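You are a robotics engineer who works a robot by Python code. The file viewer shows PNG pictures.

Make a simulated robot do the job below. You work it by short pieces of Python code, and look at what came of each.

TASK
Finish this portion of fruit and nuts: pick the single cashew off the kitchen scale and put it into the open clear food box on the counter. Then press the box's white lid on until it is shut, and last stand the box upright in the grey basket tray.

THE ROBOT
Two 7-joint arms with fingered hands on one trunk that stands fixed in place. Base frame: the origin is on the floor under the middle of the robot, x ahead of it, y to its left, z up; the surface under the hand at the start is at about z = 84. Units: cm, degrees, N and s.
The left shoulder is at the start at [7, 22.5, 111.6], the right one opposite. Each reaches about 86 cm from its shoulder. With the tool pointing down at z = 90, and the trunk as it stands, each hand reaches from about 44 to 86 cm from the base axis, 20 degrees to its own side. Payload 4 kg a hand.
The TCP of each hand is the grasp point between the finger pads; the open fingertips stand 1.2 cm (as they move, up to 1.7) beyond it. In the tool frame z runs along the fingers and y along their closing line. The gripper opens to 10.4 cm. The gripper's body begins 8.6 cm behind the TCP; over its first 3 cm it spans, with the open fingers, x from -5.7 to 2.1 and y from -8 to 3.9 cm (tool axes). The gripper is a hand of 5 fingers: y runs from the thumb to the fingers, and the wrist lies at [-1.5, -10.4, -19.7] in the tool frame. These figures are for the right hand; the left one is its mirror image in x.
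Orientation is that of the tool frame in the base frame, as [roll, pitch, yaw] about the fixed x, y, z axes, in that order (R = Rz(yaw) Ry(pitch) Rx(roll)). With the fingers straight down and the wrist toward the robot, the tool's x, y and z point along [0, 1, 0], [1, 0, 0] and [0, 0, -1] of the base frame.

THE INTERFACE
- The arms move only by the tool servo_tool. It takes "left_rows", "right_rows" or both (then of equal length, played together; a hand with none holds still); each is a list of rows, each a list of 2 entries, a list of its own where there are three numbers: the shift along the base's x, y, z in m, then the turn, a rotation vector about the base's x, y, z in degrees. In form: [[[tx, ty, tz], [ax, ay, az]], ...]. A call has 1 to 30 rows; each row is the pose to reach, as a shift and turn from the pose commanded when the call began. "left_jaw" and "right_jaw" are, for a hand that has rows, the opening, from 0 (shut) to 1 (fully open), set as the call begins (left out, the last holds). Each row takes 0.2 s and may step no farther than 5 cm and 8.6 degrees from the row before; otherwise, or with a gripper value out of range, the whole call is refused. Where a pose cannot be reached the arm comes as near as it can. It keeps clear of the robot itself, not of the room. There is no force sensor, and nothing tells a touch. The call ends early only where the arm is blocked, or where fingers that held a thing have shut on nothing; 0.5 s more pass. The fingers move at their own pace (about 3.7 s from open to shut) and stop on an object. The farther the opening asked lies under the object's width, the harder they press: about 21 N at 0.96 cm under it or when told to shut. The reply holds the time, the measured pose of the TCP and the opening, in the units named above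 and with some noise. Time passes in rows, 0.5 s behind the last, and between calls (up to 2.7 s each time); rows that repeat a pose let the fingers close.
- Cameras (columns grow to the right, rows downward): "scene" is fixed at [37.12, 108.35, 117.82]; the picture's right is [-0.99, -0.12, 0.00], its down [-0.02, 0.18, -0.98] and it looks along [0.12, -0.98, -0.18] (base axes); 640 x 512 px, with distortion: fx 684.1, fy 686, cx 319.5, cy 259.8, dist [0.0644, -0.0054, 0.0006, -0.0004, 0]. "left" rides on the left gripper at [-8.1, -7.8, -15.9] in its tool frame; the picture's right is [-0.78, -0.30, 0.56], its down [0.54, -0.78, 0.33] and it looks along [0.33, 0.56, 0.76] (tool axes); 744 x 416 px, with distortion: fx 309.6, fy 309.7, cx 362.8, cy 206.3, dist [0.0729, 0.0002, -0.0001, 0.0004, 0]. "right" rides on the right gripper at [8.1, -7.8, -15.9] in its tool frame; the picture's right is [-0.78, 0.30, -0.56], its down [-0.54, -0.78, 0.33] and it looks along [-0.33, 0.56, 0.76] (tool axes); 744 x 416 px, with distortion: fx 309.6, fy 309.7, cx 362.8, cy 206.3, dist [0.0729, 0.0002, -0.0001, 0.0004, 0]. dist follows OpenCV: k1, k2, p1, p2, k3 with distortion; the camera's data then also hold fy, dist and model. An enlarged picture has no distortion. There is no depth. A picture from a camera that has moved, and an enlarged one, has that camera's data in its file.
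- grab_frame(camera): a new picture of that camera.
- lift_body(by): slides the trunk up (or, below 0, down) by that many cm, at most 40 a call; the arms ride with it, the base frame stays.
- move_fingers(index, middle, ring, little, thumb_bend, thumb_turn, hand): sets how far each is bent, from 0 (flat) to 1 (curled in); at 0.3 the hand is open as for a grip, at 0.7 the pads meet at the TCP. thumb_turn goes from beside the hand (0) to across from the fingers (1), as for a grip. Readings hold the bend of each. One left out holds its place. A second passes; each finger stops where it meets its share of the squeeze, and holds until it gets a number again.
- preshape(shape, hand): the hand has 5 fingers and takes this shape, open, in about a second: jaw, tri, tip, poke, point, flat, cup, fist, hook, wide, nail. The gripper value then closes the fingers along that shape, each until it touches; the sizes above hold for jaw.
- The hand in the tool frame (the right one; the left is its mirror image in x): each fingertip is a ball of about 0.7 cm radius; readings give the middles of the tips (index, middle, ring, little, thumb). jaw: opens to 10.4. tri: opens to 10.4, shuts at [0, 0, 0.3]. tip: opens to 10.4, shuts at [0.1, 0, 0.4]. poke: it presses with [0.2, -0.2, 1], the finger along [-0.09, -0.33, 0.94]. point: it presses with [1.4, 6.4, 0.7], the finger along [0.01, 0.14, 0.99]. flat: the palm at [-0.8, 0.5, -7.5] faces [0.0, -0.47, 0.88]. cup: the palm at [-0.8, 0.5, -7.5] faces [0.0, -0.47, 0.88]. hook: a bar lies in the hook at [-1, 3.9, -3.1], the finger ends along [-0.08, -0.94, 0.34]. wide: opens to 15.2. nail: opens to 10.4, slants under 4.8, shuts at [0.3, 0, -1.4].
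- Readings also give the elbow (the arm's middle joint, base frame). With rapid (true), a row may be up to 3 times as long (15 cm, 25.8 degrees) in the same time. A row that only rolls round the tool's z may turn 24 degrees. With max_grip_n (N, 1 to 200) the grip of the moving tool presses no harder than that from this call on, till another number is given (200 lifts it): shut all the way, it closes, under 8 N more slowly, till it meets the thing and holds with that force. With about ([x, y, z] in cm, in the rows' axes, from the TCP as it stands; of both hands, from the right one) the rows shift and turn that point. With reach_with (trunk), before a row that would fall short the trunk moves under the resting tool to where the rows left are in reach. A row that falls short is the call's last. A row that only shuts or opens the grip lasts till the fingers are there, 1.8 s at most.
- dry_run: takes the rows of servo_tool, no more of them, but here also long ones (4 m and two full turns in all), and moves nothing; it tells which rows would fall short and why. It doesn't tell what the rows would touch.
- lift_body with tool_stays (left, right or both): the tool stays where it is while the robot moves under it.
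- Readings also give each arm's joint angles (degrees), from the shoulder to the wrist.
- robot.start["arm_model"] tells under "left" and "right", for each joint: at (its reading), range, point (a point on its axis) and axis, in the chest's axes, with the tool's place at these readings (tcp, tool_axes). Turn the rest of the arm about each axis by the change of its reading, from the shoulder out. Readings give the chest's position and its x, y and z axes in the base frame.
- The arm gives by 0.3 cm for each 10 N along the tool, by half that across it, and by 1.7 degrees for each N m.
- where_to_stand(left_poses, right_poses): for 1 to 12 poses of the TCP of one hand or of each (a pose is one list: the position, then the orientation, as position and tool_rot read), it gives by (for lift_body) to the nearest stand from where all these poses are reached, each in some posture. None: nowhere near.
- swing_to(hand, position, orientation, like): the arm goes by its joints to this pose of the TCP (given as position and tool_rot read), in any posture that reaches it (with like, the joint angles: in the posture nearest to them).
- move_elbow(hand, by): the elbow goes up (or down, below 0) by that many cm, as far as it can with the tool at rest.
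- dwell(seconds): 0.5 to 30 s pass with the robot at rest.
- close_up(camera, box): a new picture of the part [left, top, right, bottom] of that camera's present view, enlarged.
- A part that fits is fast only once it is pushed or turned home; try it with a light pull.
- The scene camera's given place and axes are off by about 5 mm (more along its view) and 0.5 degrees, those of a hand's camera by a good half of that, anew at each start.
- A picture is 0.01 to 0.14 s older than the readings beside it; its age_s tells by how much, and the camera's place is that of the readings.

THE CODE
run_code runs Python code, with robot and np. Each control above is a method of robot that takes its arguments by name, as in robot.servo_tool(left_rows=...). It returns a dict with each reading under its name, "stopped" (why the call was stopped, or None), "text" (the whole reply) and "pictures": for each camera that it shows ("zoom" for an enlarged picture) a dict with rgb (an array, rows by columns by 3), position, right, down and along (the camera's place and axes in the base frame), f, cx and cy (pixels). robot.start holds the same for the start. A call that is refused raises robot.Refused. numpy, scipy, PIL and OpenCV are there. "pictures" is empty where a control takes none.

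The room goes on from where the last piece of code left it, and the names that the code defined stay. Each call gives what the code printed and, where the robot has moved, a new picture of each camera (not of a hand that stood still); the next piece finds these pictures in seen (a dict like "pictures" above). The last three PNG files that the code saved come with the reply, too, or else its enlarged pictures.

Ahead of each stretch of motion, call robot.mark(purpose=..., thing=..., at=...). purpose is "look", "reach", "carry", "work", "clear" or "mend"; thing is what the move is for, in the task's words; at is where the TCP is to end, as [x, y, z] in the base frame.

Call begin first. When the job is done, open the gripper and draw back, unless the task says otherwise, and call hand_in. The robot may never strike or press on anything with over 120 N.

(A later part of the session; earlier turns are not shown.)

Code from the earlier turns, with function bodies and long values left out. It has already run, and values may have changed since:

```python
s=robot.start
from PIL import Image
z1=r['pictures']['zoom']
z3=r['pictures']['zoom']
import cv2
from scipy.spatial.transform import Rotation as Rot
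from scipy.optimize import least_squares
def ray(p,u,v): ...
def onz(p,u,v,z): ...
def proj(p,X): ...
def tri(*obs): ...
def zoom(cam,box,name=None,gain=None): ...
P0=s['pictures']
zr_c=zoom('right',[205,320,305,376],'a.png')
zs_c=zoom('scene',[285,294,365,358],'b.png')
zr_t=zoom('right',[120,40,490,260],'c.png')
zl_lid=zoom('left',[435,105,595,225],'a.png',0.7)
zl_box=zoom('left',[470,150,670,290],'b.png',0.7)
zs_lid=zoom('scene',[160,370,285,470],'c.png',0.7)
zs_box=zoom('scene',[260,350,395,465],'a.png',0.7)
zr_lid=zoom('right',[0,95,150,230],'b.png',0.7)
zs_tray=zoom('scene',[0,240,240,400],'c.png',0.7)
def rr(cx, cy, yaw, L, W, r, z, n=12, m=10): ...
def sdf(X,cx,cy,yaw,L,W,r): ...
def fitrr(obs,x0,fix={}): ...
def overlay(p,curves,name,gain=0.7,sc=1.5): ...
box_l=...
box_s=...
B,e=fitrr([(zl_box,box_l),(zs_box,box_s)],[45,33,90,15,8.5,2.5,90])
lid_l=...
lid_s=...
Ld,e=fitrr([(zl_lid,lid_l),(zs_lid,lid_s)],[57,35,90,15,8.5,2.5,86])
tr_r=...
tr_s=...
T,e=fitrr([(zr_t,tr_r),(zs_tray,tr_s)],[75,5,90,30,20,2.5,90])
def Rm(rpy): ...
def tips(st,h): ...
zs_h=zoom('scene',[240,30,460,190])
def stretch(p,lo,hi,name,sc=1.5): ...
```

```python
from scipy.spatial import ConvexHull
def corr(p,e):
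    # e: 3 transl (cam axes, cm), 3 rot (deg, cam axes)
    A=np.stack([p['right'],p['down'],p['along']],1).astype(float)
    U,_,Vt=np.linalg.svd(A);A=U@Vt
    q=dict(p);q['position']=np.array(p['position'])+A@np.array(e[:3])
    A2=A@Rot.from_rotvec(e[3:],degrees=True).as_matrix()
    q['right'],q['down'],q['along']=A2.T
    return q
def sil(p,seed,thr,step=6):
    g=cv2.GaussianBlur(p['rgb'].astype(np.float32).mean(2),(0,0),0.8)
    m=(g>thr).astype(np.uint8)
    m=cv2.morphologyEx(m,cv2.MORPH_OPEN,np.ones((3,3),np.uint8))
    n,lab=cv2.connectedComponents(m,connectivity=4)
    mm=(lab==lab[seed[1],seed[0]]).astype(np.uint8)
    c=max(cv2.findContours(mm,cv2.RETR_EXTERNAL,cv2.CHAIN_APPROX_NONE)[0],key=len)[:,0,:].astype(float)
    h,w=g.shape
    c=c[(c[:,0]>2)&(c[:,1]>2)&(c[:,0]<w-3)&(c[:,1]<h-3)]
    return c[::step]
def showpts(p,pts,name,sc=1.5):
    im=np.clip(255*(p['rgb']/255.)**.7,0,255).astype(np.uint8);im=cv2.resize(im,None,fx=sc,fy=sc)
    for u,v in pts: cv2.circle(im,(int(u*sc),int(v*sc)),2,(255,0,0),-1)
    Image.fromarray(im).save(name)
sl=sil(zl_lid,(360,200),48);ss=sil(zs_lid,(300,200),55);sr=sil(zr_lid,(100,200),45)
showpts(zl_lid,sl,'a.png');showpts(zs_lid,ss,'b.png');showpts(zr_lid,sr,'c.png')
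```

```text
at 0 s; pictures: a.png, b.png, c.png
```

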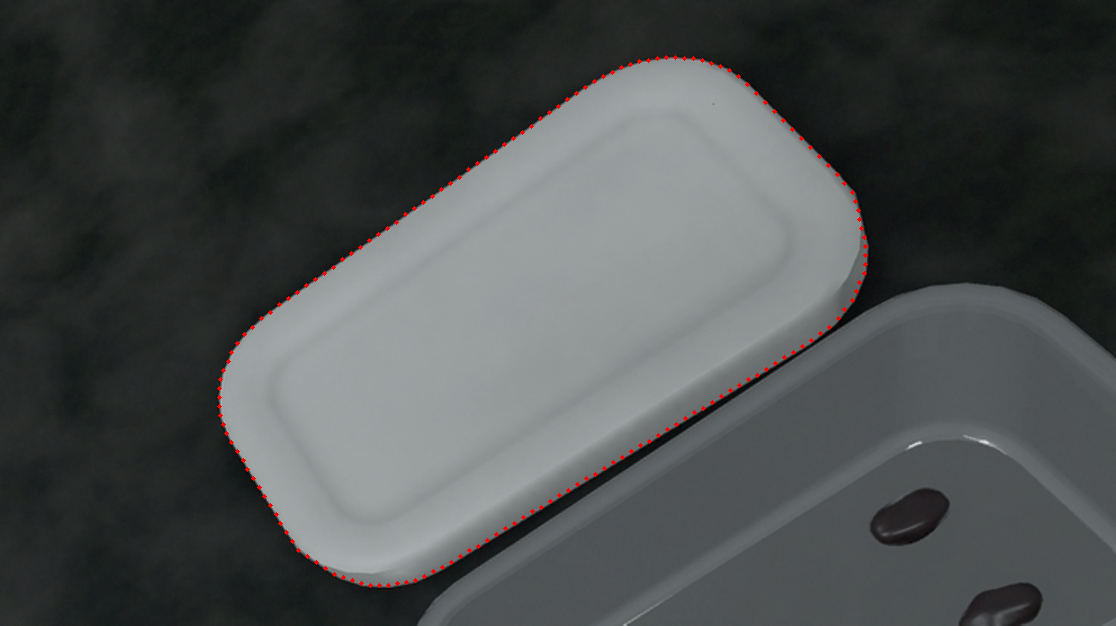

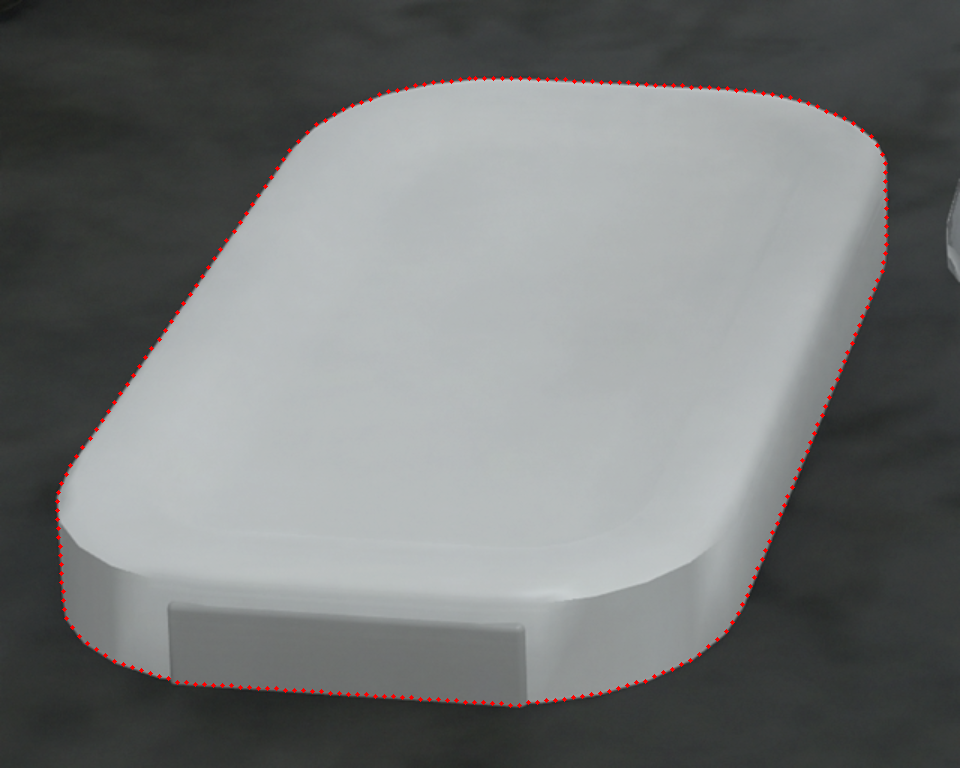

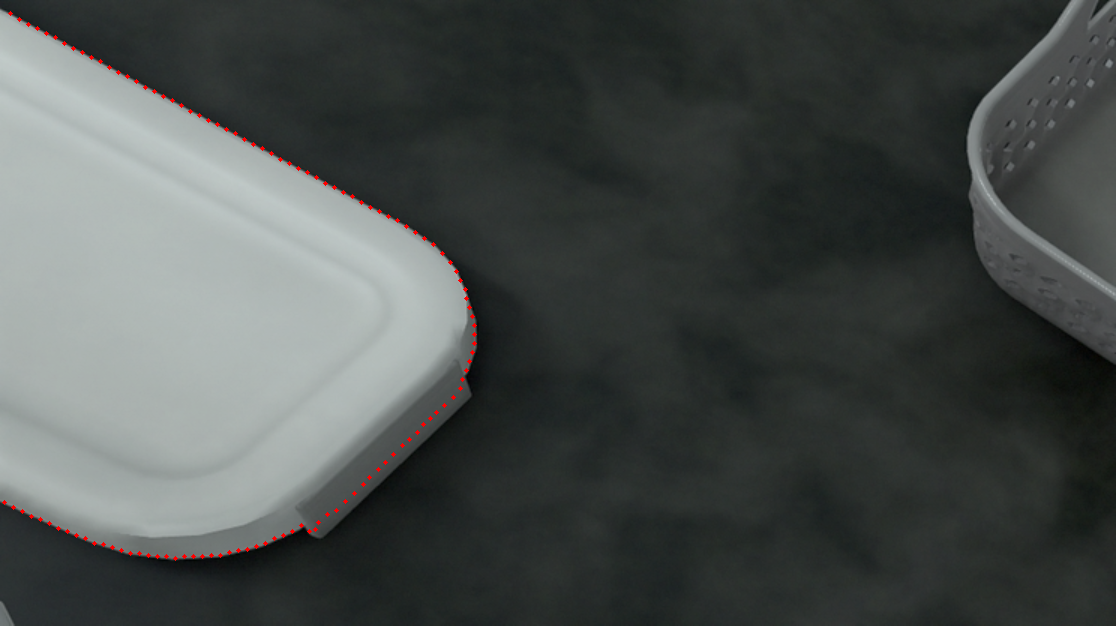

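```python
def lidpts(q):
    # q: cx,cy,cz(bottom centre), rx,ry,yaw, L,W,r,H
    base=rr(0,0,0,q[6],q[7],q[8],0,n=10,m=1)
    R=Rot.from_rotvec([q[3],q[4],0],degrees=True).as_matrix()@Rot.from_euler('z',q[5],degrees=True).as_matrix()
    return np.array(q[:3])+base@R.T, np.array(q[:3])+(base+[0,0,q[9]])@R.T
def hulld(p,X,pts):
    uv=proj(p,X);h=ConvexHull(uv);eq=h.equations
    d=(np.array(pts)@eq[:,:2].T+eq[:,2]).max(1)
    depth=(X.mean(0)-p['position'])@p['along']
    return d*depth/p['f']
def curved(p,X,pts,closed=True):
    uv=proj(p,X);a=uv;b=np.roll(uv,-1,0)
    if not closed: a=a[:-1];b=b[:-1]
    pts=np.array(pts,float);ab=b-a;L2=(ab**2).sum(1)+1e-9
    t=np.clip(((pts[:,None]-a)*ab).sum(2)/L2,0,1);D=pts[:,None]-(a+t[...,None]*ab);dd=np.linalg.norm(D,axis=2);j=dd.argmin(1);i=np.arange(len(pts))
    sg=np.sign(ab[j,0]*D[i,j,1]-ab[j,1]*D[i,j,0])
    depth=(X.mean(0)-p['position'])@p['along']
    return sg*dd[i,j]*depth/p['f']
sr2=sr[~((sr[:,0]>198)&(sr[:,1]>246))]
ss2=ss[~((ss[:,0]>110)&(ss[:,0]<355)&(ss[:,1]>440))]
pairs=[(('right',zr_c,352,196),('scene',zs_c,323,259)),(('right',zr_c,519,125),('scene',zs_c,224,238)),(('left',z3,329,294),('scene',z1,414,330)),(('left',z3,359,330),('scene',z1,484,334)),(('left',z3,441,227),('scene',z1,427,257)),(('left',z3,475,264),('scene',z1,490,260))]
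known=[('scene',zs_h,tips(s,'left')[4],(856/1.5,598/1.5)),('scene',zs_h,tips(s,'right')[4],(446/1.5,494/1.5))]
sig={'scene':[.4,.4,.8,.4,.4,.4],'left':[.25,.25,.4,.25,.25,.25],'right':[.25,.25,.4,.25,.25,.25]}
def res(x,tilt=True):
    E={'scene':x[0:6],'left':x[6:12],'right':x[12:18]};q=x[18:28];b=x[28:35]
    r=[np.array(E[k])/sig[k] for k in E]
    X=np.vstack(lidpts(q))
    for k,p,pts in [('left',zl_lid,sl),('scene',zs_lid,ss2),('right',zr_lid,sr2)]:
        r.append(hulld(corr(p,E[k]),X,pts)/0.1)
    for k,p,pts in [('left',zl_box,box_l),('scene',zs_box,box_s)]:
        r.append(curved(corr(p,E[k]),rr(*b),pts)/0.08)
    for pr in pairs:
        X_,d=tri(*[(corr(p,E[k]),u,v) for k,p,u,v in pr]);r.append([d[0]/0.04])
    for k,p,X_,uv in known:
        pc=corr(p,E[k]);r.append((proj(pc,X_)[0]-uv)*((X_-pc['position'])@pc['along'])/pc['f']/0.12)
    if not tilt: r.append(q[3:5]/0.01)
    return np.concatenate(r)
x0=np.r_[np.zeros(18),57.5,34,84,0,0,92,17.1,9.8,2.8,1.5,B]
for tl in (True,False):
    o=least_squares(res,x0,kwargs={'tilt':tl},loss='soft_l1')
    print('cost',o.cost);print(o.x[:6],o.x[6:12],o.x[12:18]);print('lid',o.x[18:28]);print('box',o.x[28:])
    if tl: xa=o.x
    else: xb=o.x
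```

```text
cost 14.732015746129814
[-0.08 -0.34  0.62 -0.09 -0.15 -0.14] [-0.09  0.08  0.05 -0.03 -0.09  0.15] [ 0.05 -0.02  0.46 -0.06  0.19  0.01]
lid [57.14 34.17 84.94 -3.72 -0.55 89.87 16.9   9.71  3.02  1.46]
box [45.25 33.5  93.99 16.16  9.07  2.69 90.22]
cost 90.30656829736267
[ 0.   -2.3   0.49 -1.69 -0.25  0.13] [-0.07 -0.05 -0.26 -0.05 -0.88  1.29] [-0.21  0.05  0.78 -0.02  0.01  0.28]
lid [57.23 34.73 84.51 -0.   -0.   90.52 16.99  9.56  2.82  1.96]
box [45.22 34.09 92.95 16.14  9.09  2.68 90.19]
at 0 s; pictures: none, as the robot has not moved
```

```python
E={'scene':xa[0:6],'left':xa[6:12],'right':xa[12:18]}
zr_tab=zoom('right',[20,150,110,220],'a.png',0.5)
zs_tab=zoom('scene',[225,370,305,434],'b.png',0.5)
zl_tab=zoom('left',[520,110,600,175],'c.png',0.5)
pc=corr(zr_lid,E['right'])
for uv in [(305,240),(314,263),(213,358),(198,339)]:
    o_,d=ray(pc,*uv)
    print(uv,[ (o_+d*(y-o_[1])/d[1]) for y in (25.7,25.5,25.2)])
# counter front edge
```

```text
(305, 240) [array([59.47, 25.7 , 86.94]), array([59.28, 25.5 , 87.55]), array([58.99, 25.2 , 88.47])]
(314, 263) [array([59.6 , 25.7 , 84.43]), array([59.4 , 25.5 , 85.08]), array([59.11, 25.2 , 86.05])]
(213, 358) [array([54.67, 25.7 , 84.48]), array([54.55, 25.5 , 85.12]), array([54.35, 25.2 , 86.09])]
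(198, 339) [array([54.55, 25.7 , 86.93]), array([54.42, 25.5 , 87.54]), array([54.23, 25.2 , 88.46])]
at 0 s; pictures: a.png, b.png, c.png
```

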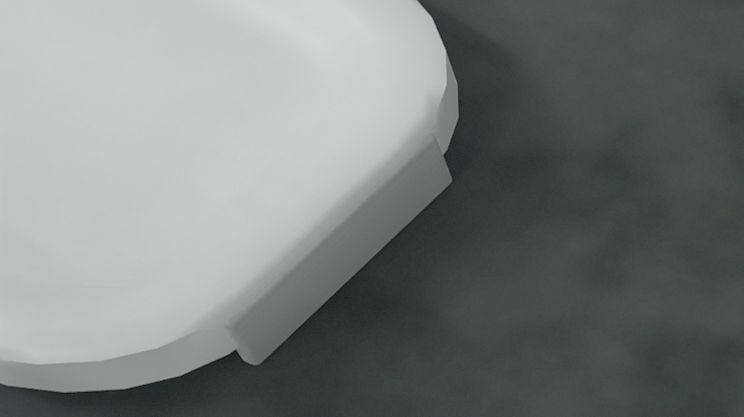

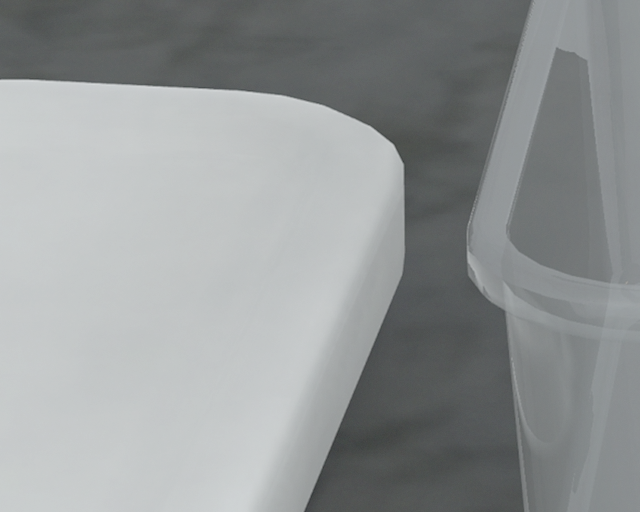

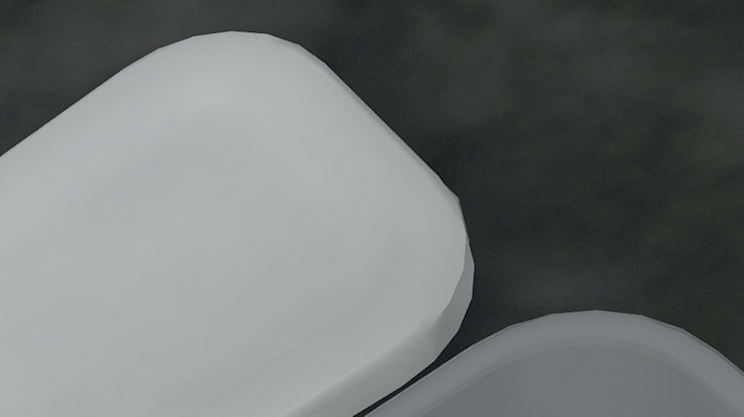

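```python
def topview(p,c,z,half,name=None,ppc=80,gain=0.7,marks=[]):
    n=int(2*half*ppc);ii,jj=np.mgrid[0:n,0:n]
    X=np.stack([c[0]+half-ii/ppc,c[1]+half-jj/ppc,np.full(ii.shape,z)],-1).reshape(-1,3)
    uv=proj(p,X).reshape(n,n,2).astype(np.float32)
    im=cv2.remap(p['rgb'],uv[...,0],uv[...,1],cv2.INTER_CUBIC)
    out=np.clip(255*(im/255.)**gain,0,255).astype(np.uint8)
    for g in range(int(np.ceil(c[0]-half)),int(c[0]+half)+1):
        i=int((c[0]+half-g)*ppc);cv2.line(out,(0,i),(n,i),(0,110,200),1);cv2.putText(out,str(g),(2,i-2),0,0.4,(255,255,0))
    for g in range(int(np.ceil(c[1]-half)),int(np.floor(c[1]+half))+1):
        j=int((c[1]+half-g)*ppc);cv2.line(out,(j,0),(j,n),(0,110,200),1);cv2.putText(out,str(g),(j+2,12),0,0.4,(255,255,0))
    for m in marks: cv2.circle(out,(int((c[1]+half-m[1])*ppc),int((c[0]+half-m[0])*ppc)),4,(255,0,0),-1)
    if name: Image.fromarray(out).save(name)
    return im,X.reshape(n,n,3)
print(tri((corr(zr_c,E['right']),352,196),(corr(zs_c,E['scene']),323,259)))
print(tri((corr(zr_c,E['right']),519,125),(corr(zs_c,E['scene']),224,238)))
im,X=topview(corr(zr_c,E['right']),(49.4,-2.2),86.6,4,'a.png')
m=(im[...,0].astype(int)-im[...,2])>25
pts=X[m][:,:2];print(pts.mean(0))
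for a in range(0,180,10):
    d=np.array([np.cos(np.radians(a)),np.sin(np.radians(a))]);print(a,round(np.ptp(pts@d),2),end='; ')
help(robot.servo_tool);help(robot.dry_run);help(robot.preshape)
```

```text
(array([49.59, -2.4 , 86.35]), [0.049505869769320324, 0.049505869769343])
(array([51.94, -4.87, 86.03]), [0.02108908400250414, 0.02108908400250742])
[49.61 -2.32]
0 1.74; 10 1.64; 20 1.51; 30 1.38; 40 1.25; 50 1.13; 60 1.28; 70 1.42; 80 1.56; 90 1.69; 100 1.81; 110 1.89; 120 1.96; 130 1.99; 140 2.0; 150 1.98; 160 1.92; 170 1.85; Help on function call in module __main__:

call(**given)

Help on function call in module __main__:

call(**given)

Help on function call in module __main__:

call(**given)
at 0 s; pictures: a.png
```

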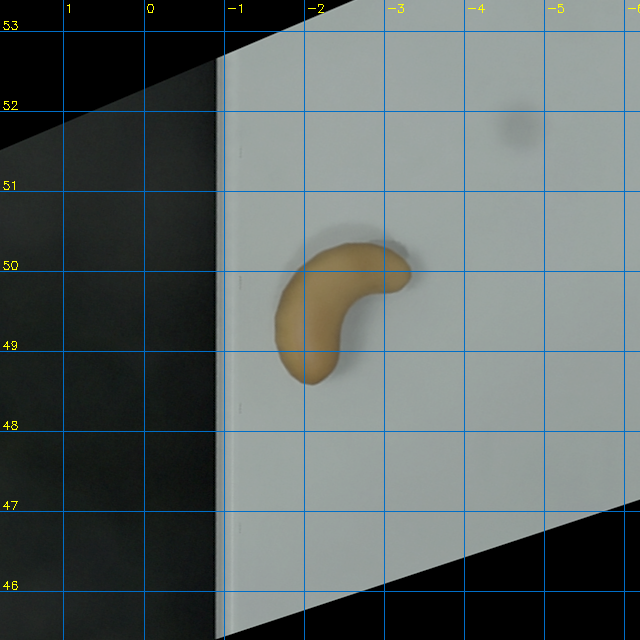

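```python
from scipy.spatial.transform import Slerp
from scipy.interpolate import CubicSpline, PchipInterpolator
cmd={h:(np.array(s[h+'_position'],float),Rot.from_euler('xyz',[180,0,90],degrees=True)) for h in ('left','right')}
last=s
def RO(yaw,pre=None):
    R=Rot.from_euler('xyz',[180,0,90+yaw],degrees=True)
    return R if pre is None else Rot.from_rotvec(pre,degrees=True)*R
def path(h,wps,R1=None,step=3.5,astep=6.5,n=None,rspan=(0,1),ease=True):
    p0,R0=cmd[h];R1=R0 if R1 is None else R1
    P=np.array([p0]+[np.array(w,float) for w in wps])
    dl=np.r_[0,np.cumsum(np.maximum(np.linalg.norm(np.diff(P,axis=0),axis=1),1e-6))]
    sp=PchipInterpolator(dl/dl[-1],P,axis=0)
    tt=np.linspace(0,1,400);Q=sp(tt);al=np.r_[0,np.cumsum(np.linalg.norm(np.diff(Q,axis=0),axis=1))+1e-9*np.arange(1,400)]
    rv=(R1*R0.inv()).as_rotvec(degrees=True)
    k=1.35 if ease else 1.0
    if n is None: n=max(1,int(np.ceil(k*max(al[-1]/step,np.linalg.norm(rv)/astep/(rspan[1]-rspan[0]))-1e-6)))
    u=np.arange(1,n+1)/n
    if ease and n>2:
        a=0.25;v=1/(1-a);u=np.where(u<a,v*u*u/(2*a),np.where(u>1-a,1-v*(1-u)**2/(2*a),v*(u-a/2)))
    pos=sp(np.interp(u*al[-1],al,tt));fr=np.clip((u-rspan[0])/(rspan[1]-rspan[0]),0,1)
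    return [[[float(x) for x in (p-p0)/100],[float(x) for x in rv*f]] for p,f in zip(pos,fr)]
def report(r,hs=('left','right')):
    print('t',r['t'],'stopped',r['stopped'])
    for h in hs:
        print(h,r[h+'_position'],r[h+'_tool_rot'],'gap',r[h+'_finger_gap'],'cmd',cmd[h][0],cmd[h][1].as_euler('xyz',degrees=True))
        print('  tips',r[h+'_fingertips'],'bend',r[h+'_bend']);print('  q',r[h+'_joint angles'],'elbow',r[h+'_elbow'],'chest',r['chest position'])
def go(rows,**kw):
    global last
    a={h+'_rows':v for h,v in rows.items()}
    r=robot.servo_tool(**a,**kw);last=r
    for h,v in rows.items():
        if r['stopped']: cmd[h]=(np.array(r[h+'_position']),Rot.from_euler('xyz',r[h+'_tool_rot'],degrees=True))
        else: cmd[h]=(cmd[h][0]+100*np.array(v[-1][0]),Rot.from_rotvec(v[-1][1],degrees=True)*cmd[h][1])
    report(r,list(rows))
    extra=[l for l in r['text'].split('\n') if not l.startswith(('left_','right_','t:','chest','trunk travel'))]
    if extra: print('TEXT',extra)
    return r
rows=path('right',[[49.6,-2.4,85.5]],RO(42))
print(len(rows),robot.dry_run(right_rows=rows)['text'])
def dr(h,poses):
    p0,R0=cmd[h]
    rows=[[list((np.array(p)-p0)/100),list((R*R0.inv()).as_rotvec(degrees=True))] for p,R in poses]
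    print(robot.dry_run(**{h+'_rows':[[[float(a) for a in b] for b in r] for r in rows]})['text'])
dr('right',[([49.6,-2.4,85.5],RO(42)),([49.6,-2.4,94],RO(42)),([45.3,33,94],RO(80)),([45.3,33,86],RO(80)),([45.3,33,96],RO(80)),([45,-10,105],RO(30))])
dr('left',[([57,34,95],RO(0)),([57,34,85.5],RO(0)),([57,34,94],RO(0)),([45.3,33.5,94],RO(4)),([45.3,33.5,89],RO(4)),([45.3,33.5,100],RO(4)),([78,7,100],RO(-2)),([78,7,89],RO(-2))])
```

```text
13 every row is in reach
right fingertips at the last pose, as now bent (base frame): [[53.5, 1.9, 85.2], [54.7, 0.7, 85.1], [55.8, -0.6, 85.5], [56.7, -1.8, 87.4], [45.2, -6.4, 85.3]]
right hand would fall short: row 3, 4, 5 (row 3: joint 7 at its end (1 is at the shoulder); short by 3.3 cm and 4.0 degrees; another posture of the arm reaches the last pose; with reach_with the robot looks for a place from which the rows are in reach)
right fingertips at the last pose, as now bent (base frame): [[49.7, -6.6, 104.7], [50.6, -8.0, 104.6], [51.5, -9.5, 105.0], [52.1, -10.9, 106.9], [39.9, -13.0, 104.8]]
left hand would fall short: row 7, 8 (row 7: joint 1, 2 at its end (1 is at the shoulder); short by 14.9 cm and 2.0 degrees; another posture of the arm reaches the last pose; with reach_with the robot looks for a place from which the rows are in reach)
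left fingertips at the last pose, as now bent (base frame): [[83.8, 6.2, 88.8], [83.9, 7.9, 88.7], [84.1, 9.6, 89.1], [83.8, 11.1, 91.0], [72.1, 7.2, 88.9]]
at 0 s; pictures: scene
```

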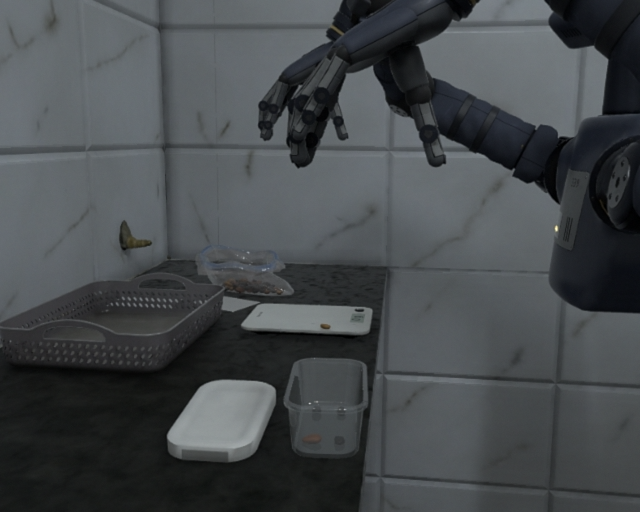

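```python
def drs(h,poses):
    p0,R0=cmd[h]
    rows=[[list((np.array(p)-p0)/100),list((R*R0.inv()).as_rotvec(degrees=True))] for p,R in poses]
    r=robot.dry_run(**{h+'_rows':[[[float(a) for a in b] for b in r] for r in rows]})
    return r['text'].split('\n')[0]
r=robot.dry_run(right_rows=rows);print([k for k in r])
for yw in (20,30,42,55,65):
    print(yw,drs('right',[([49.6,-2.4,85.5],RO(42)),([49.6,-2.4,94],RO(42)),([45.3,32,94],RO(yw)),([45.3,32,85],RO(yw)),([45.3,32,96],RO(yw)),([45,-10,105],RO(30))]))
for yw in (0,-20,-40):
  for tgt in ((77,9),):
    print(yw,drs('left',[([57,34,95],RO(0)),([57,34,85.5],RO(0)),([57,34,94],RO(0)),([45.3,33.5,94],RO(4)),([45.3,33.5,89],RO(4)),([45.3,33.5,98],RO(4)),([*tgt,98],RO(yw)),([*tgt,89],RO(yw))]))
print('R box',drs('right',[([49.6,-2.4,85.5],RO(42)),([49.6,-2.4,94],RO(42)),([45.3,32,94],RO(42)),([57,34,95],RO(0)),([57,34,85.5],RO(0)),([57,34,94],RO(0)),([45.3,33.5,94],RO(4)),([45.3,33.5,89],RO(4)),([45.3,33.5,98],RO(4)),([79,5,98],RO(0)),([79,5,89],RO(0))]))
AM=s['arm_model']
def fk(h,q,chest=(0,0,111.6)):
    m=AM[h];T=np.eye(4);P=[]
    for a0,pt,ax,a in zip(m['at'],m['point'],m['axis'],q):
        R=Rot.from_rotvec(np.array(ax)*np.radians(a-a0)).as_matrix();M=np.eye(4);M[:3,:3]=R;M[:3,3]=np.array(pt)-R@pt
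        P.append((T@np.r_[pt,1])[:3]+chest);T=T@M
    return (T@np.r_[m['tcp'],1])[:3]+chest,T[:3,:3]@np.array(m['tool_axes']).T,np.array(P)
print(fk('left',s['left_joint angles']))
```

```text
['stopped', 'text', 'every row is in reach', 'right fingertips at the last pose, as now bent (base frame)', 'pictures']
20 right hand would fall short: row 3, 4, 5 (row 3: the arm would meet the robot's body; short by 4.1 cm and 3.0 degrees; another posture of the arm reaches the last pose; with reach_with the robot looks for a place from which the rows are in reach)
30 right hand would fall short: row 3, 4, 5 (row 3: the arm would meet the robot's body; short by 2.8 cm and 1.0 degrees; another posture of the arm reaches the last pose; with reach_with the robot looks for a place from which the rows are in reach)
42 right hand would fall short: row 3, 4, 5 (row 3: the arm would meet the robot's body; short by 1.4 cm and 0.0 degrees; another posture of the arm reaches the last pose; with reach_with the robot looks for a place from which the rows are in reach)
55 right hand would fall short: row 3, 4, 5 (row 3: the arm would meet the robot's body; short by 0.3 cm and 0.0 degrees; another posture of the arm reaches the last pose; with reach_with the robot looks for a place from which the rows are in reach)
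65 right hand would fall short: row 4 (row 4: the arm would meet the robot's body; short by 0.6 cm and 0.0 degrees; another posture of the arm reaches the last pose; with reach_with the robot looks for a place from which the rows are in reach)
0 left hand would fall short: row 7, 8 (row 7: joint 1, 2 at its end (1 is at the shoulder); short by 13.2 cm and 1.0 degrees; another posture of the arm reaches the last pose; with reach_with the robot looks for a place from which the rows are in reach)
-20 left hand would fall short: row 7, 8 (row 7: joint 1, 2 at its end (1 is at the shoulder); short by 12.0 cm and 7.0 degrees; another posture of the arm reaches the last pose; with reach_with the robot looks for a place from which the rows are in reach)
-40 left hand would fall short: row 7, 8 (row 7: joint 1, 2 at its end (1 is at the shoulder); short by 11.6 cm and 13.0 degrees; another posture of the arm reaches the last pose; with reach_with the robot looks for a place from which the rows are in reach)
R box right hand would fall short: row 3, 4, 5, 6, 7, 8, 9, 10, 11 (row 3: the arm would meet the robot's body; short by 1.4 cm and 0.0 degrees; no clear posture reaches the last pose from here; it does with the tool turned by [21.0, -21.0, 0.0] degrees about the base axes; with reach_with the robot looks for a place from which the rows are in reach)
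(array([ 40.31,  45.78, 115.98]), array([[ 0.,  1.,  0.],
       [ 1., -0.,  0.],
       [ 0.,  0., -1.]]), array([[  6.98,  15.48, 111.61],
       [  6.98,  22.48, 111.61],
       [  6.89,  32.36, 112.23],
       [  8.08,  55.34, 115.06],
       [ 15.32,  54.04, 122.01],
       [ 29.86,  47.26, 135.69],
       [ 33.17,  47.27, 131.3 ]]))
at 0 s; pictures: scene
```

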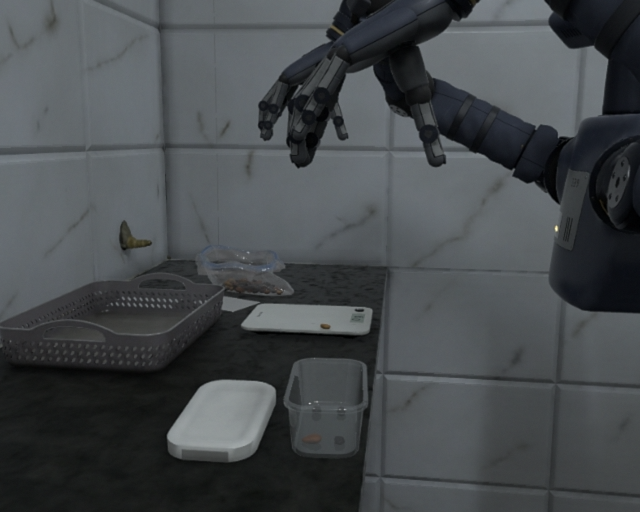

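```python
for yw,tl,y in ((60,0,31),(60,10,33),(70,10,33),(70,20,33),(80,15,33),(80,20,34),(90,20,34)):
    R=RO(yw,[tl,0,0])
    print(yw,tl,y,drs('right',[([49.6,-2.4,85.5],RO(42)),([49.6,-2.4,94],RO(42)),([45.3,y,94],R),([45.3,y,85],R),([45.3,y,96],R),([45,-10,105],RO(30))])[:170])
```

```text
60 0 31 every row is in reach
60 10 33 every row is in reach
70 10 33 every row is in reach
70 20 33 every row is in reach
80 15 33 right hand would fall short: row 3, 4, 5 (row 3: joint 7 at its end (1 is at the shoulder); short by 1.2 cm and 2.0 degrees; another posture of the arm reaches the last p
80 20 34 right hand would fall short: row 3, 4, 5 (row 3: joint 7 at its end (1 is at the shoulder); short by 1.6 cm and 2.0 degrees; another posture of the arm reaches the last p
90 20 34 right hand would fall short: row 3, 4, 5, 6 (row 3: joint 7 at its end (1 is at the shoulder); short by 7.9 cm and 11.0 degrees; another posture of the arm reaches the la
at 0 s; pictures: scene
```

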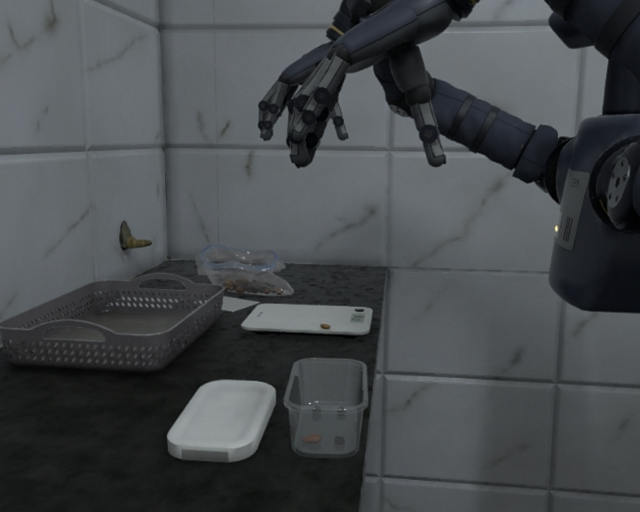

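```python
C=np.array([49.63,-2.37])
Rg=RO(44)
off=Rg.apply([0.3,0,0])[:2]
robot.mark(purpose='reach',thing='cashew',at=[float(C[0]-off[0]),float(C[1]-off[1]),85.5])
r=robot.preshape(shape='nail',hand='right');report(r,['right'])
r=go({'right':path('right',[[*(C-off),89.5]],Rg,n=13)},right_jaw=0.22)
```

```text
t 0.9 stopped None
right [52.41, 2.72, 117.89] [180.0, 0.0, 90.0] gap 10.33 cmd [ 52.42   2.71 117.88] [180.   0.  90.]
  tips [[-0.06, 5.79, 0.3], [-0.91, -0.3, -4.29], [-2.58, -0.69, -4.99], [-3.6, -0.98, -5.5], [0.03, -5.92, 0.17]] bend [0.31, 0.9, 0.92, 0.92, 0.3, 0.97]
  q [115.1, 11.3, -74.6, 85.9, -102.8, 101.8, -108.3] elbow [36.51, -27.32, 125.72] chest [0.02, -0.01, 111.58]
t 4.0 stopped None
right [49.78, -2.74, 89.57] [-179.9, 0.0, 133.9] gap 2.34 cmd [49.84 -2.59 89.5 ] [180.   0. 134.]
  tips [[0.17, 1.93, -1.31], [-0.93, -0.43, -4.69], [-2.5, -0.74, -5.52], [-3.62, -0.77, -6.13], [0.19, -1.95, -1.5]] bend [0.71, 0.93, 0.95, 0.96, 0.5, 1.0]
  q [85.5, 37.1, -88.9, 114.3, -116.3, 59.7, -140.6] elbow [34.5, -40.66, 109.41] chest [-0.02, 0.02, 111.54]
TEXT ["right joints allow a turn about the tool's z of: [340.0, -20.0]"]
at 4 s; pictures: scene, right
```

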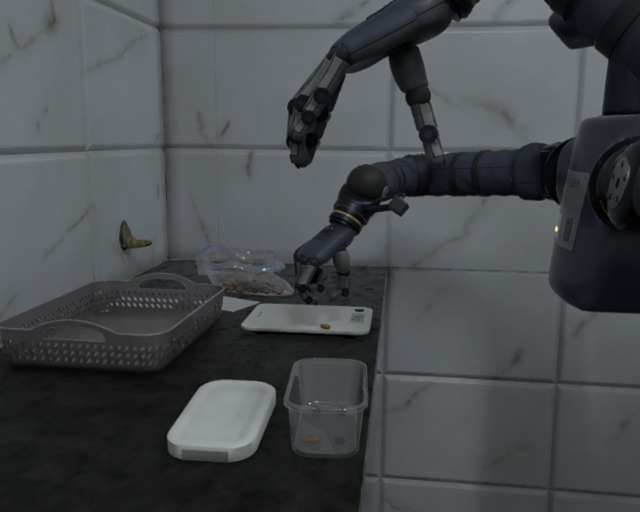

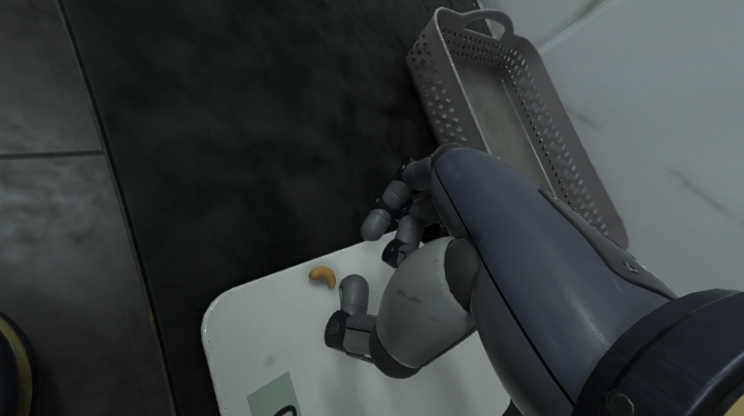

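```python
st1=last
zr1=zoom('right',[275,200,435,320]);zs1=zoom('scene',[285,270,375,342])
tp=tips(last,'right');print(tp)
overlay(corr(zr1,E['right']),[tp[[0,4]],np.array([[*C,86.4]])],'a.png')
overlay(corr(zs1,E['scene']),[tp[[0,4]],np.array([[*C,86.4]])],'b.png')
im,X=topview(corr(zr1,E['right']),(49.4,-2.2),86.4,4,'c.png')
def ccent(p):
    im=p['rgb'].astype(int);m=((im[...,0]-im[...,2])>25).astype(np.uint8)
    n,lab,stt,cen=cv2.connectedComponentsWithStats(m);k=1+stt[1:,4].argmax();return cen[k]
a,b,c=ccent(zr_c),ccent(zr1),ccent(zs1)
print(tri((corr(zr_c,E['right']),*a),(corr(zr1,E['right']),*b)))
print(tri((corr(zs1,E['scene']),*c),(corr(zr1,E['right']),*b)))
print(tri((zr_c,*a),(zr1,*b)))
```

```text
[[51.05 -1.28 90.88]
 [50.12 -3.7  94.26]
 [50.99 -5.05 95.09]
 [51.74 -5.87 95.7 ]
 [48.25 -3.95 91.07]]
(array([49.74, -2.69, 85.41]), [0.059196685388538305, 0.05919668538853828])
(array([49.48, -2.73, 86.23]), [0.13130983540441152, 0.13130983540442193])
(array([49.53, -2.62, 85.24]), [0.18817420644935673, 0.18817420644934982])
at 4 s; pictures: a.png, b.png, c.png
```

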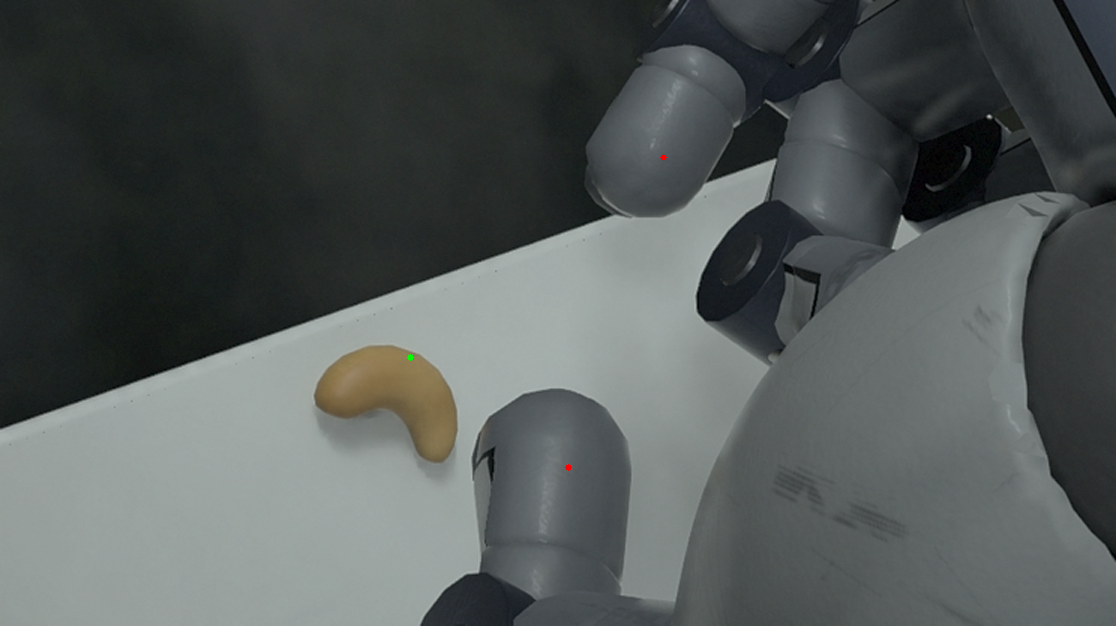

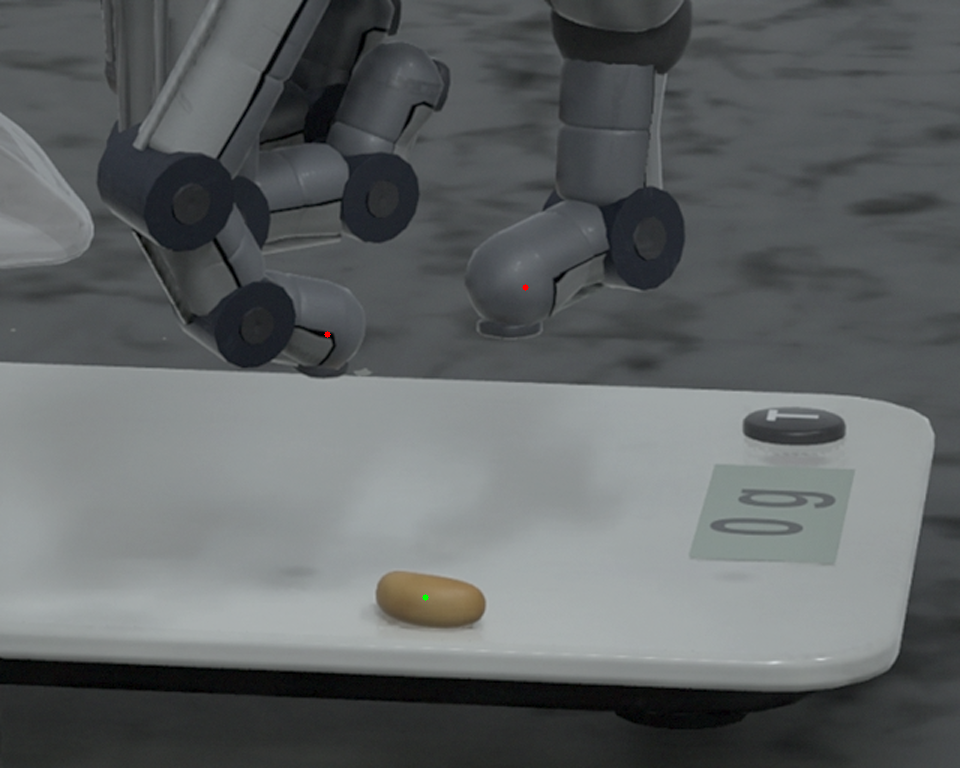

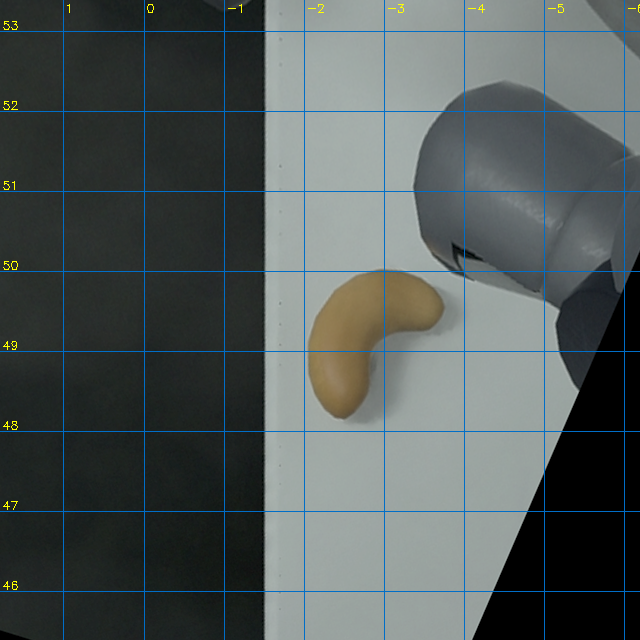

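```python
zr1b=zoom('right',[190,270,450,416],'a.png')
def crop(p,box,sc,name):
    l,t,r_,b=box;im=cv2.resize(p['rgb'][t:b,l:r_],None,fx=sc,fy=sc,interpolation=cv2.INTER_CUBIC);Image.fromarray(im).save(name)
crop(P0['right'],(240,376,320,416),10,'b.png')
pos=[robot.grab_frame(camera='right') for i in range(6)]
print([list(p) for p in pos[:1]])
print(np.array([p['pictures']['right']['position'] for p in pos]),zr1['position'],seen['right']['position'])
print(np.array([p['pictures']['right']['along'] for p in pos])*100)
```

```text
[['stopped', 'text', 'taken', 'pictures']]
[[ 38.59  -2.43 105.45]
 [ 38.59  -2.43 105.45]
 [ 38.59  -2.43 105.45]
 [ 38.59  -2.43 105.45]
 [ 38.59  -2.43 105.45]
 [ 38.59  -2.43 105.45]] [ 38.59  -2.43 105.45] [ 38.59  -2.43 105.45]
[[ 63.19  14.43 -76.15]
 [ 63.19  14.43 -76.15]
 [ 63.19  14.43 -76.15]
 [ 63.19  14.43 -76.15]
 [ 63.19  14.43 -76.15]
 [ 63.19  14.43 -76.15]]
at 4 s; pictures: a.png, b.png
```

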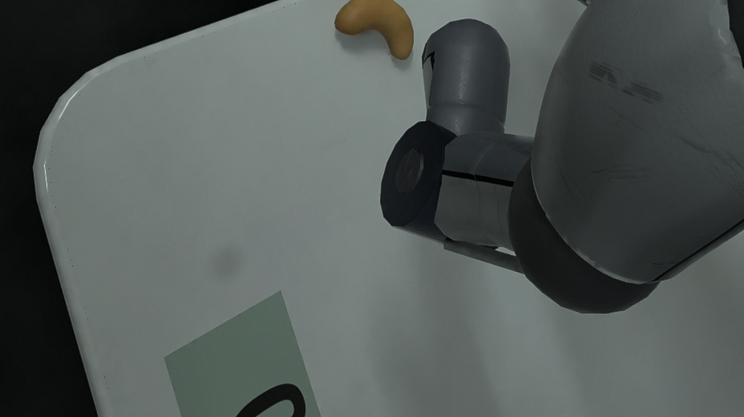

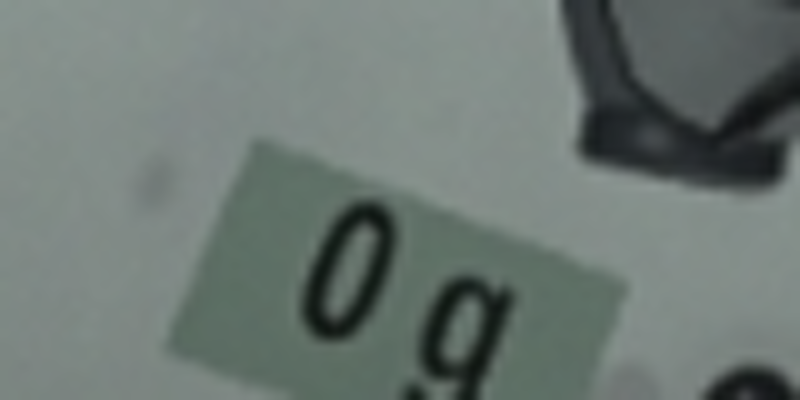

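```python
def cp(u,v): return (240+(u+.5)/10-.5,376+(v+.5)/10-.5)
tracks=[[('right',zr_c,*a),('right',zr1,*b),('scene',zs1,*c)],
 [('right',zr_c,519,125),('scene',zs_c,224,238)],
 [('right',P0['right'],*cp(257,136)),('right',zr1b,280.5,291),('scene',zs1,691/1.5,558/1.5)],
 [('right',P0['right'],*cp(163,349)),('right',zr1b,163.5,357),('scene',zs1,835/1.5,563/1.5)],
 [('right',P0['right'],*cp(630,285)),('scene',zs1,716/1.5,465/1.5)],
 [('right',P0['right'],*cp(153,184)),('right',zr1b,226,262),('scene',zs1,731/1.5,577/1.5)]]+[list(p) for p in pairs[2:]]
known=known[:2]+[('right',zr1,tp[0],(653/1.5,153/1.5)),('right',zr1,tp[4],(553/1.5,465/1.5)),('scene',zs1,tp[4],(510/1.5,282/1.5)),('scene',zs1,tp[0],(324/1.5,327/1.5))]
def perr(pc,X_,uv): return (proj(pc,X_)[0]-uv)*((X_-pc['position'])@pc['along'])/pc['f']
def res(x):
    E={'scene':x[0:6],'left':x[6:12],'right':x[12:18]};q=x[18:28];b=x[28:35]
    r=[np.array(E[k])/sig[k] for k in E]
    X=np.vstack(lidpts(q))
    for k,p,pts in lidobs: r.append(hulld(corr(p,E[k]),X,pts)/0.15)
    for k,p,pts in boxobs: r.append(curved(corr(p,E[k]),rr(*b),pts)/0.1)
    for pr in tracks:
        ob=[(corr(p,E[k]),u,v) for k,p,u,v in pr];X_,d=tri(*ob)
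        for pc,u,v in ob: r.append(perr(pc,X_,(u,v))/0.06)
    for k,p,X_,uv in known: r.append(perr(corr(p,E[k]),X_,uv)/0.08)
    return np.concatenate(r)
lidobs=[('left',zl_lid,sl),('scene',zs_lid,ss2),('right',zr_lid,sr2)];boxobs=[('left',zl_box,box_l),('scene',zs_box,box_s)]
def solve():
    global xa,E
    o=least_squares(res,xa,loss='soft_l1');xa=o.x;E={'scene':xa[0:6],'left':xa[6:12],'right':xa[12:18]}
    print('cost',o.cost);print(E);print('lid',o.x[18:28]);print('box',o.x[28:])
    for pr in tracks:
        X_,d=tri(*[(corr(p,E[k]),u,v) for k,p,u,v in pr]);print(X_,np.array(d))
    for k,p,X_,uv in known: print(k,perr(corr(p,E[k]),X_,uv))
solve()
for uv,y in (((510/1.5,331/1.5),tp[4][1]+0.2),((324/1.5,372/1.5),tp[0][1]-0.2)):
    o_,d=ray(corr(zs1,E['scene']),*uv);print('nail',o_+d*(y-o_[1])/d[1])
```

```text
cost 15.232015096251775
{'scene': array([-0.28, -0.17,  0.29, -0.04,  0.  , -0.34]), 'left': array([ 0.04,  0.04, -0.01, -0.04,  0.06,  0.17]), 'right': array([ 0.16, -0.11,  0.59, -0.48,  0.37, -0.14])}
lid [57.18 33.88 84.58 -3.79 -0.33 89.81 17.01  9.77  3.02  1.49]
box [45.22 33.24 93.9  16.27  9.13  2.72 89.95]
[49.51 -2.84 86.18] [0.03 0.04 0.06]
[51.86 -5.36 85.78] [0.01 0.01]
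[45.66 -7.12 85.77] [0.02 0.01 0.03]
[43.28 -7.09 85.78] [0.03 0.03 0.01]
[ 45.64 -13.09  85.77] [0.02 0.02]
[44.86 -6.09 85.75] [0.04 0.04 0.05]
[46.5  37.37 84.79] [0. 0.]
[43.47 37.12 84.68] [0. 0.]
[46.93 29.27 84.76] [0. 0.]
[43.88 29.22 84.75] [0.02 0.02]
scene [-0.05  0.01]
scene [ 0.01 -0.06]
right [-0.06  0.  ]
right [-0.03  0.01]
scene [ 0.09 -0.01]
scene [-0.08  0.01]
nail [48.31 -3.75 90.31]
nail [50.99 -1.48 90.12]
at 4 s; pictures: none, as the robot has not moved
```

```python
p=cmd['right'][0].copy();p[:2]+=[-0.14,-0.2]
r=go({'right':path('right',[[p[0],p[1],87.2],[p[0],p[1],85.08]],n=6)})
zr2=zoom('right',[300,190,460,310]);zs2=zoom('scene',[285,280,375,352])
tp=tips(last,'right');print(tp)
overlay(corr(zr2,E['right']),[tp[[0,4]]],'a.png')
overlay(corr(zs2,E['scene']),[tp[[0,4]]],'b.png')
```

```text
t 5.5 stopped None
right [49.8, -2.84, 85.11] [179.9, -0.1, 133.8] gap 2.36 cmd [49.7  -2.79 85.08] [180.   0. 134.]
  tips [[0.17, 1.92, -1.34], [-0.93, -0.43, -4.69], [-2.5, -0.74, -5.52], [-3.62, -0.77, -6.13], [0.19, -1.95, -1.5]] bend [0.72, 0.93, 0.95, 0.96, 0.5, 1.0]
  q [80.6, 37.0, -91.4, 113.2, -122.7, 56.3, -139.5] elbow [34.0, -40.48, 106.91] chest [-0.02, 0.01, 111.54]
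TEXT ["right joints allow a turn about the tool's z of: [330.0, -20.0]"]
[[51.07 -1.39 86.45]
 [50.13 -3.82 89.8 ]
 [51.   -5.17 90.62]
 [51.75 -6.   91.23]
 [48.26 -4.06 86.61]]
at 5 s; pictures: scene, right, a.png, b.png
```

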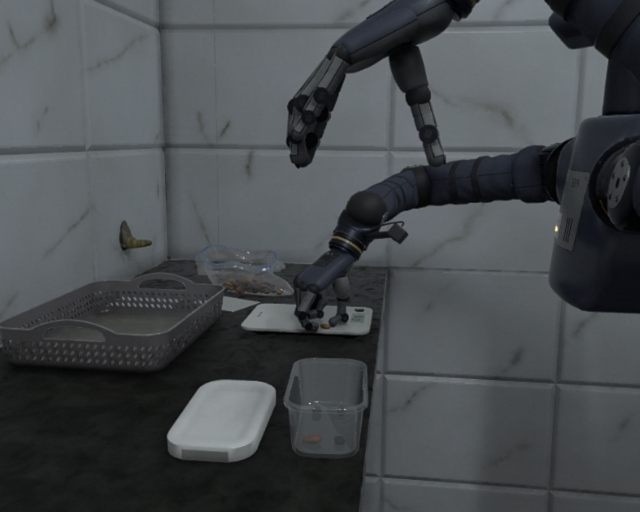

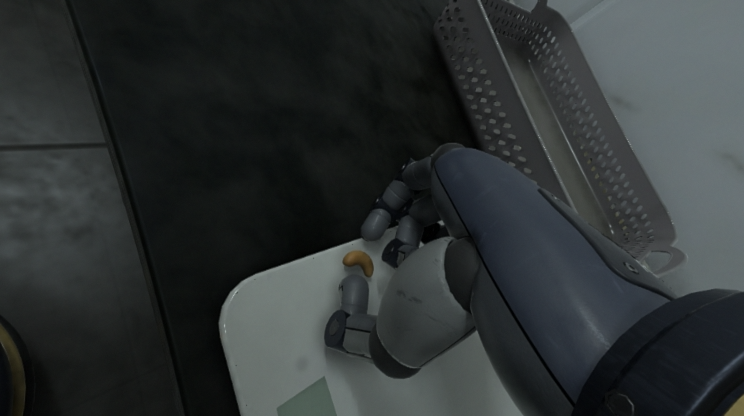

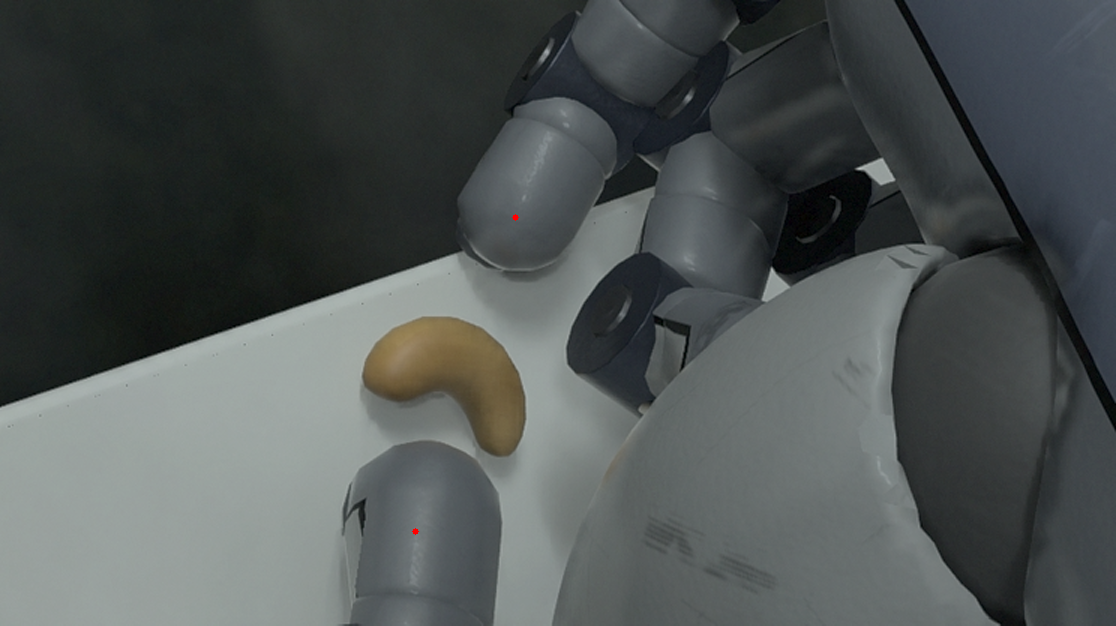

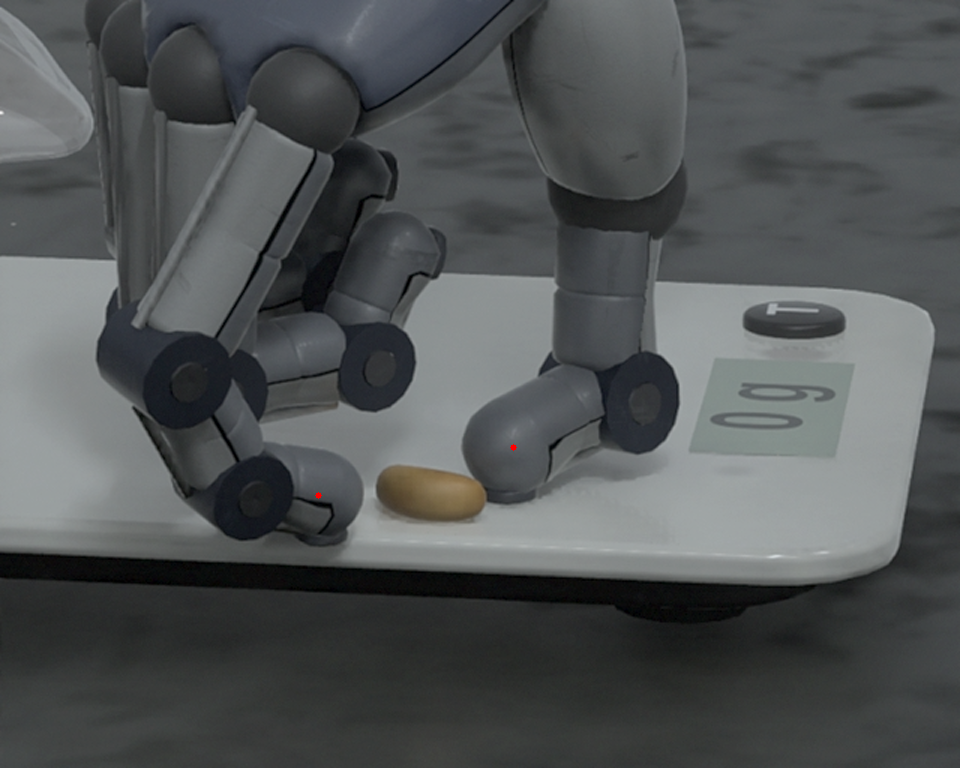

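```python
Z=[[0,0,0],[0,0,0]]
r=go({'right':[Z]},right_jaw=0,max_grip_n=5)
zr3=zoom('right',[300,190,460,310],'a.png',0.7);zs3=zoom('scene',[285,280,375,352],'b.png',0.7)
```

```text
t 7.2 stopped None
right [49.77, -2.86, 85.09] [179.9, -0.1, 133.8] gap 0.47 cmd [49.7  -2.79 85.08] [180.   0. 134.]
  tips [[0.48, 0.71, -1.46], [-0.93, -0.45, -5.16], [-2.59, -0.7, -5.91], [-3.58, -0.76, -6.51], [0.3, -1.07, -1.62]] bend [0.76, 0.95, 0.98, 0.99, 0.5, 1.0]
  q [80.6, 37.0, -91.4, 113.2, -122.6, 56.3, -139.5] elbow [34.0, -40.48, 106.91] chest [-0.03, 0.03, 111.54]
TEXT ["right joints allow a turn about the tool's z of: [330.0, -20.0]"]
at 7 s; pictures: scene, right, a.png, b.png
```

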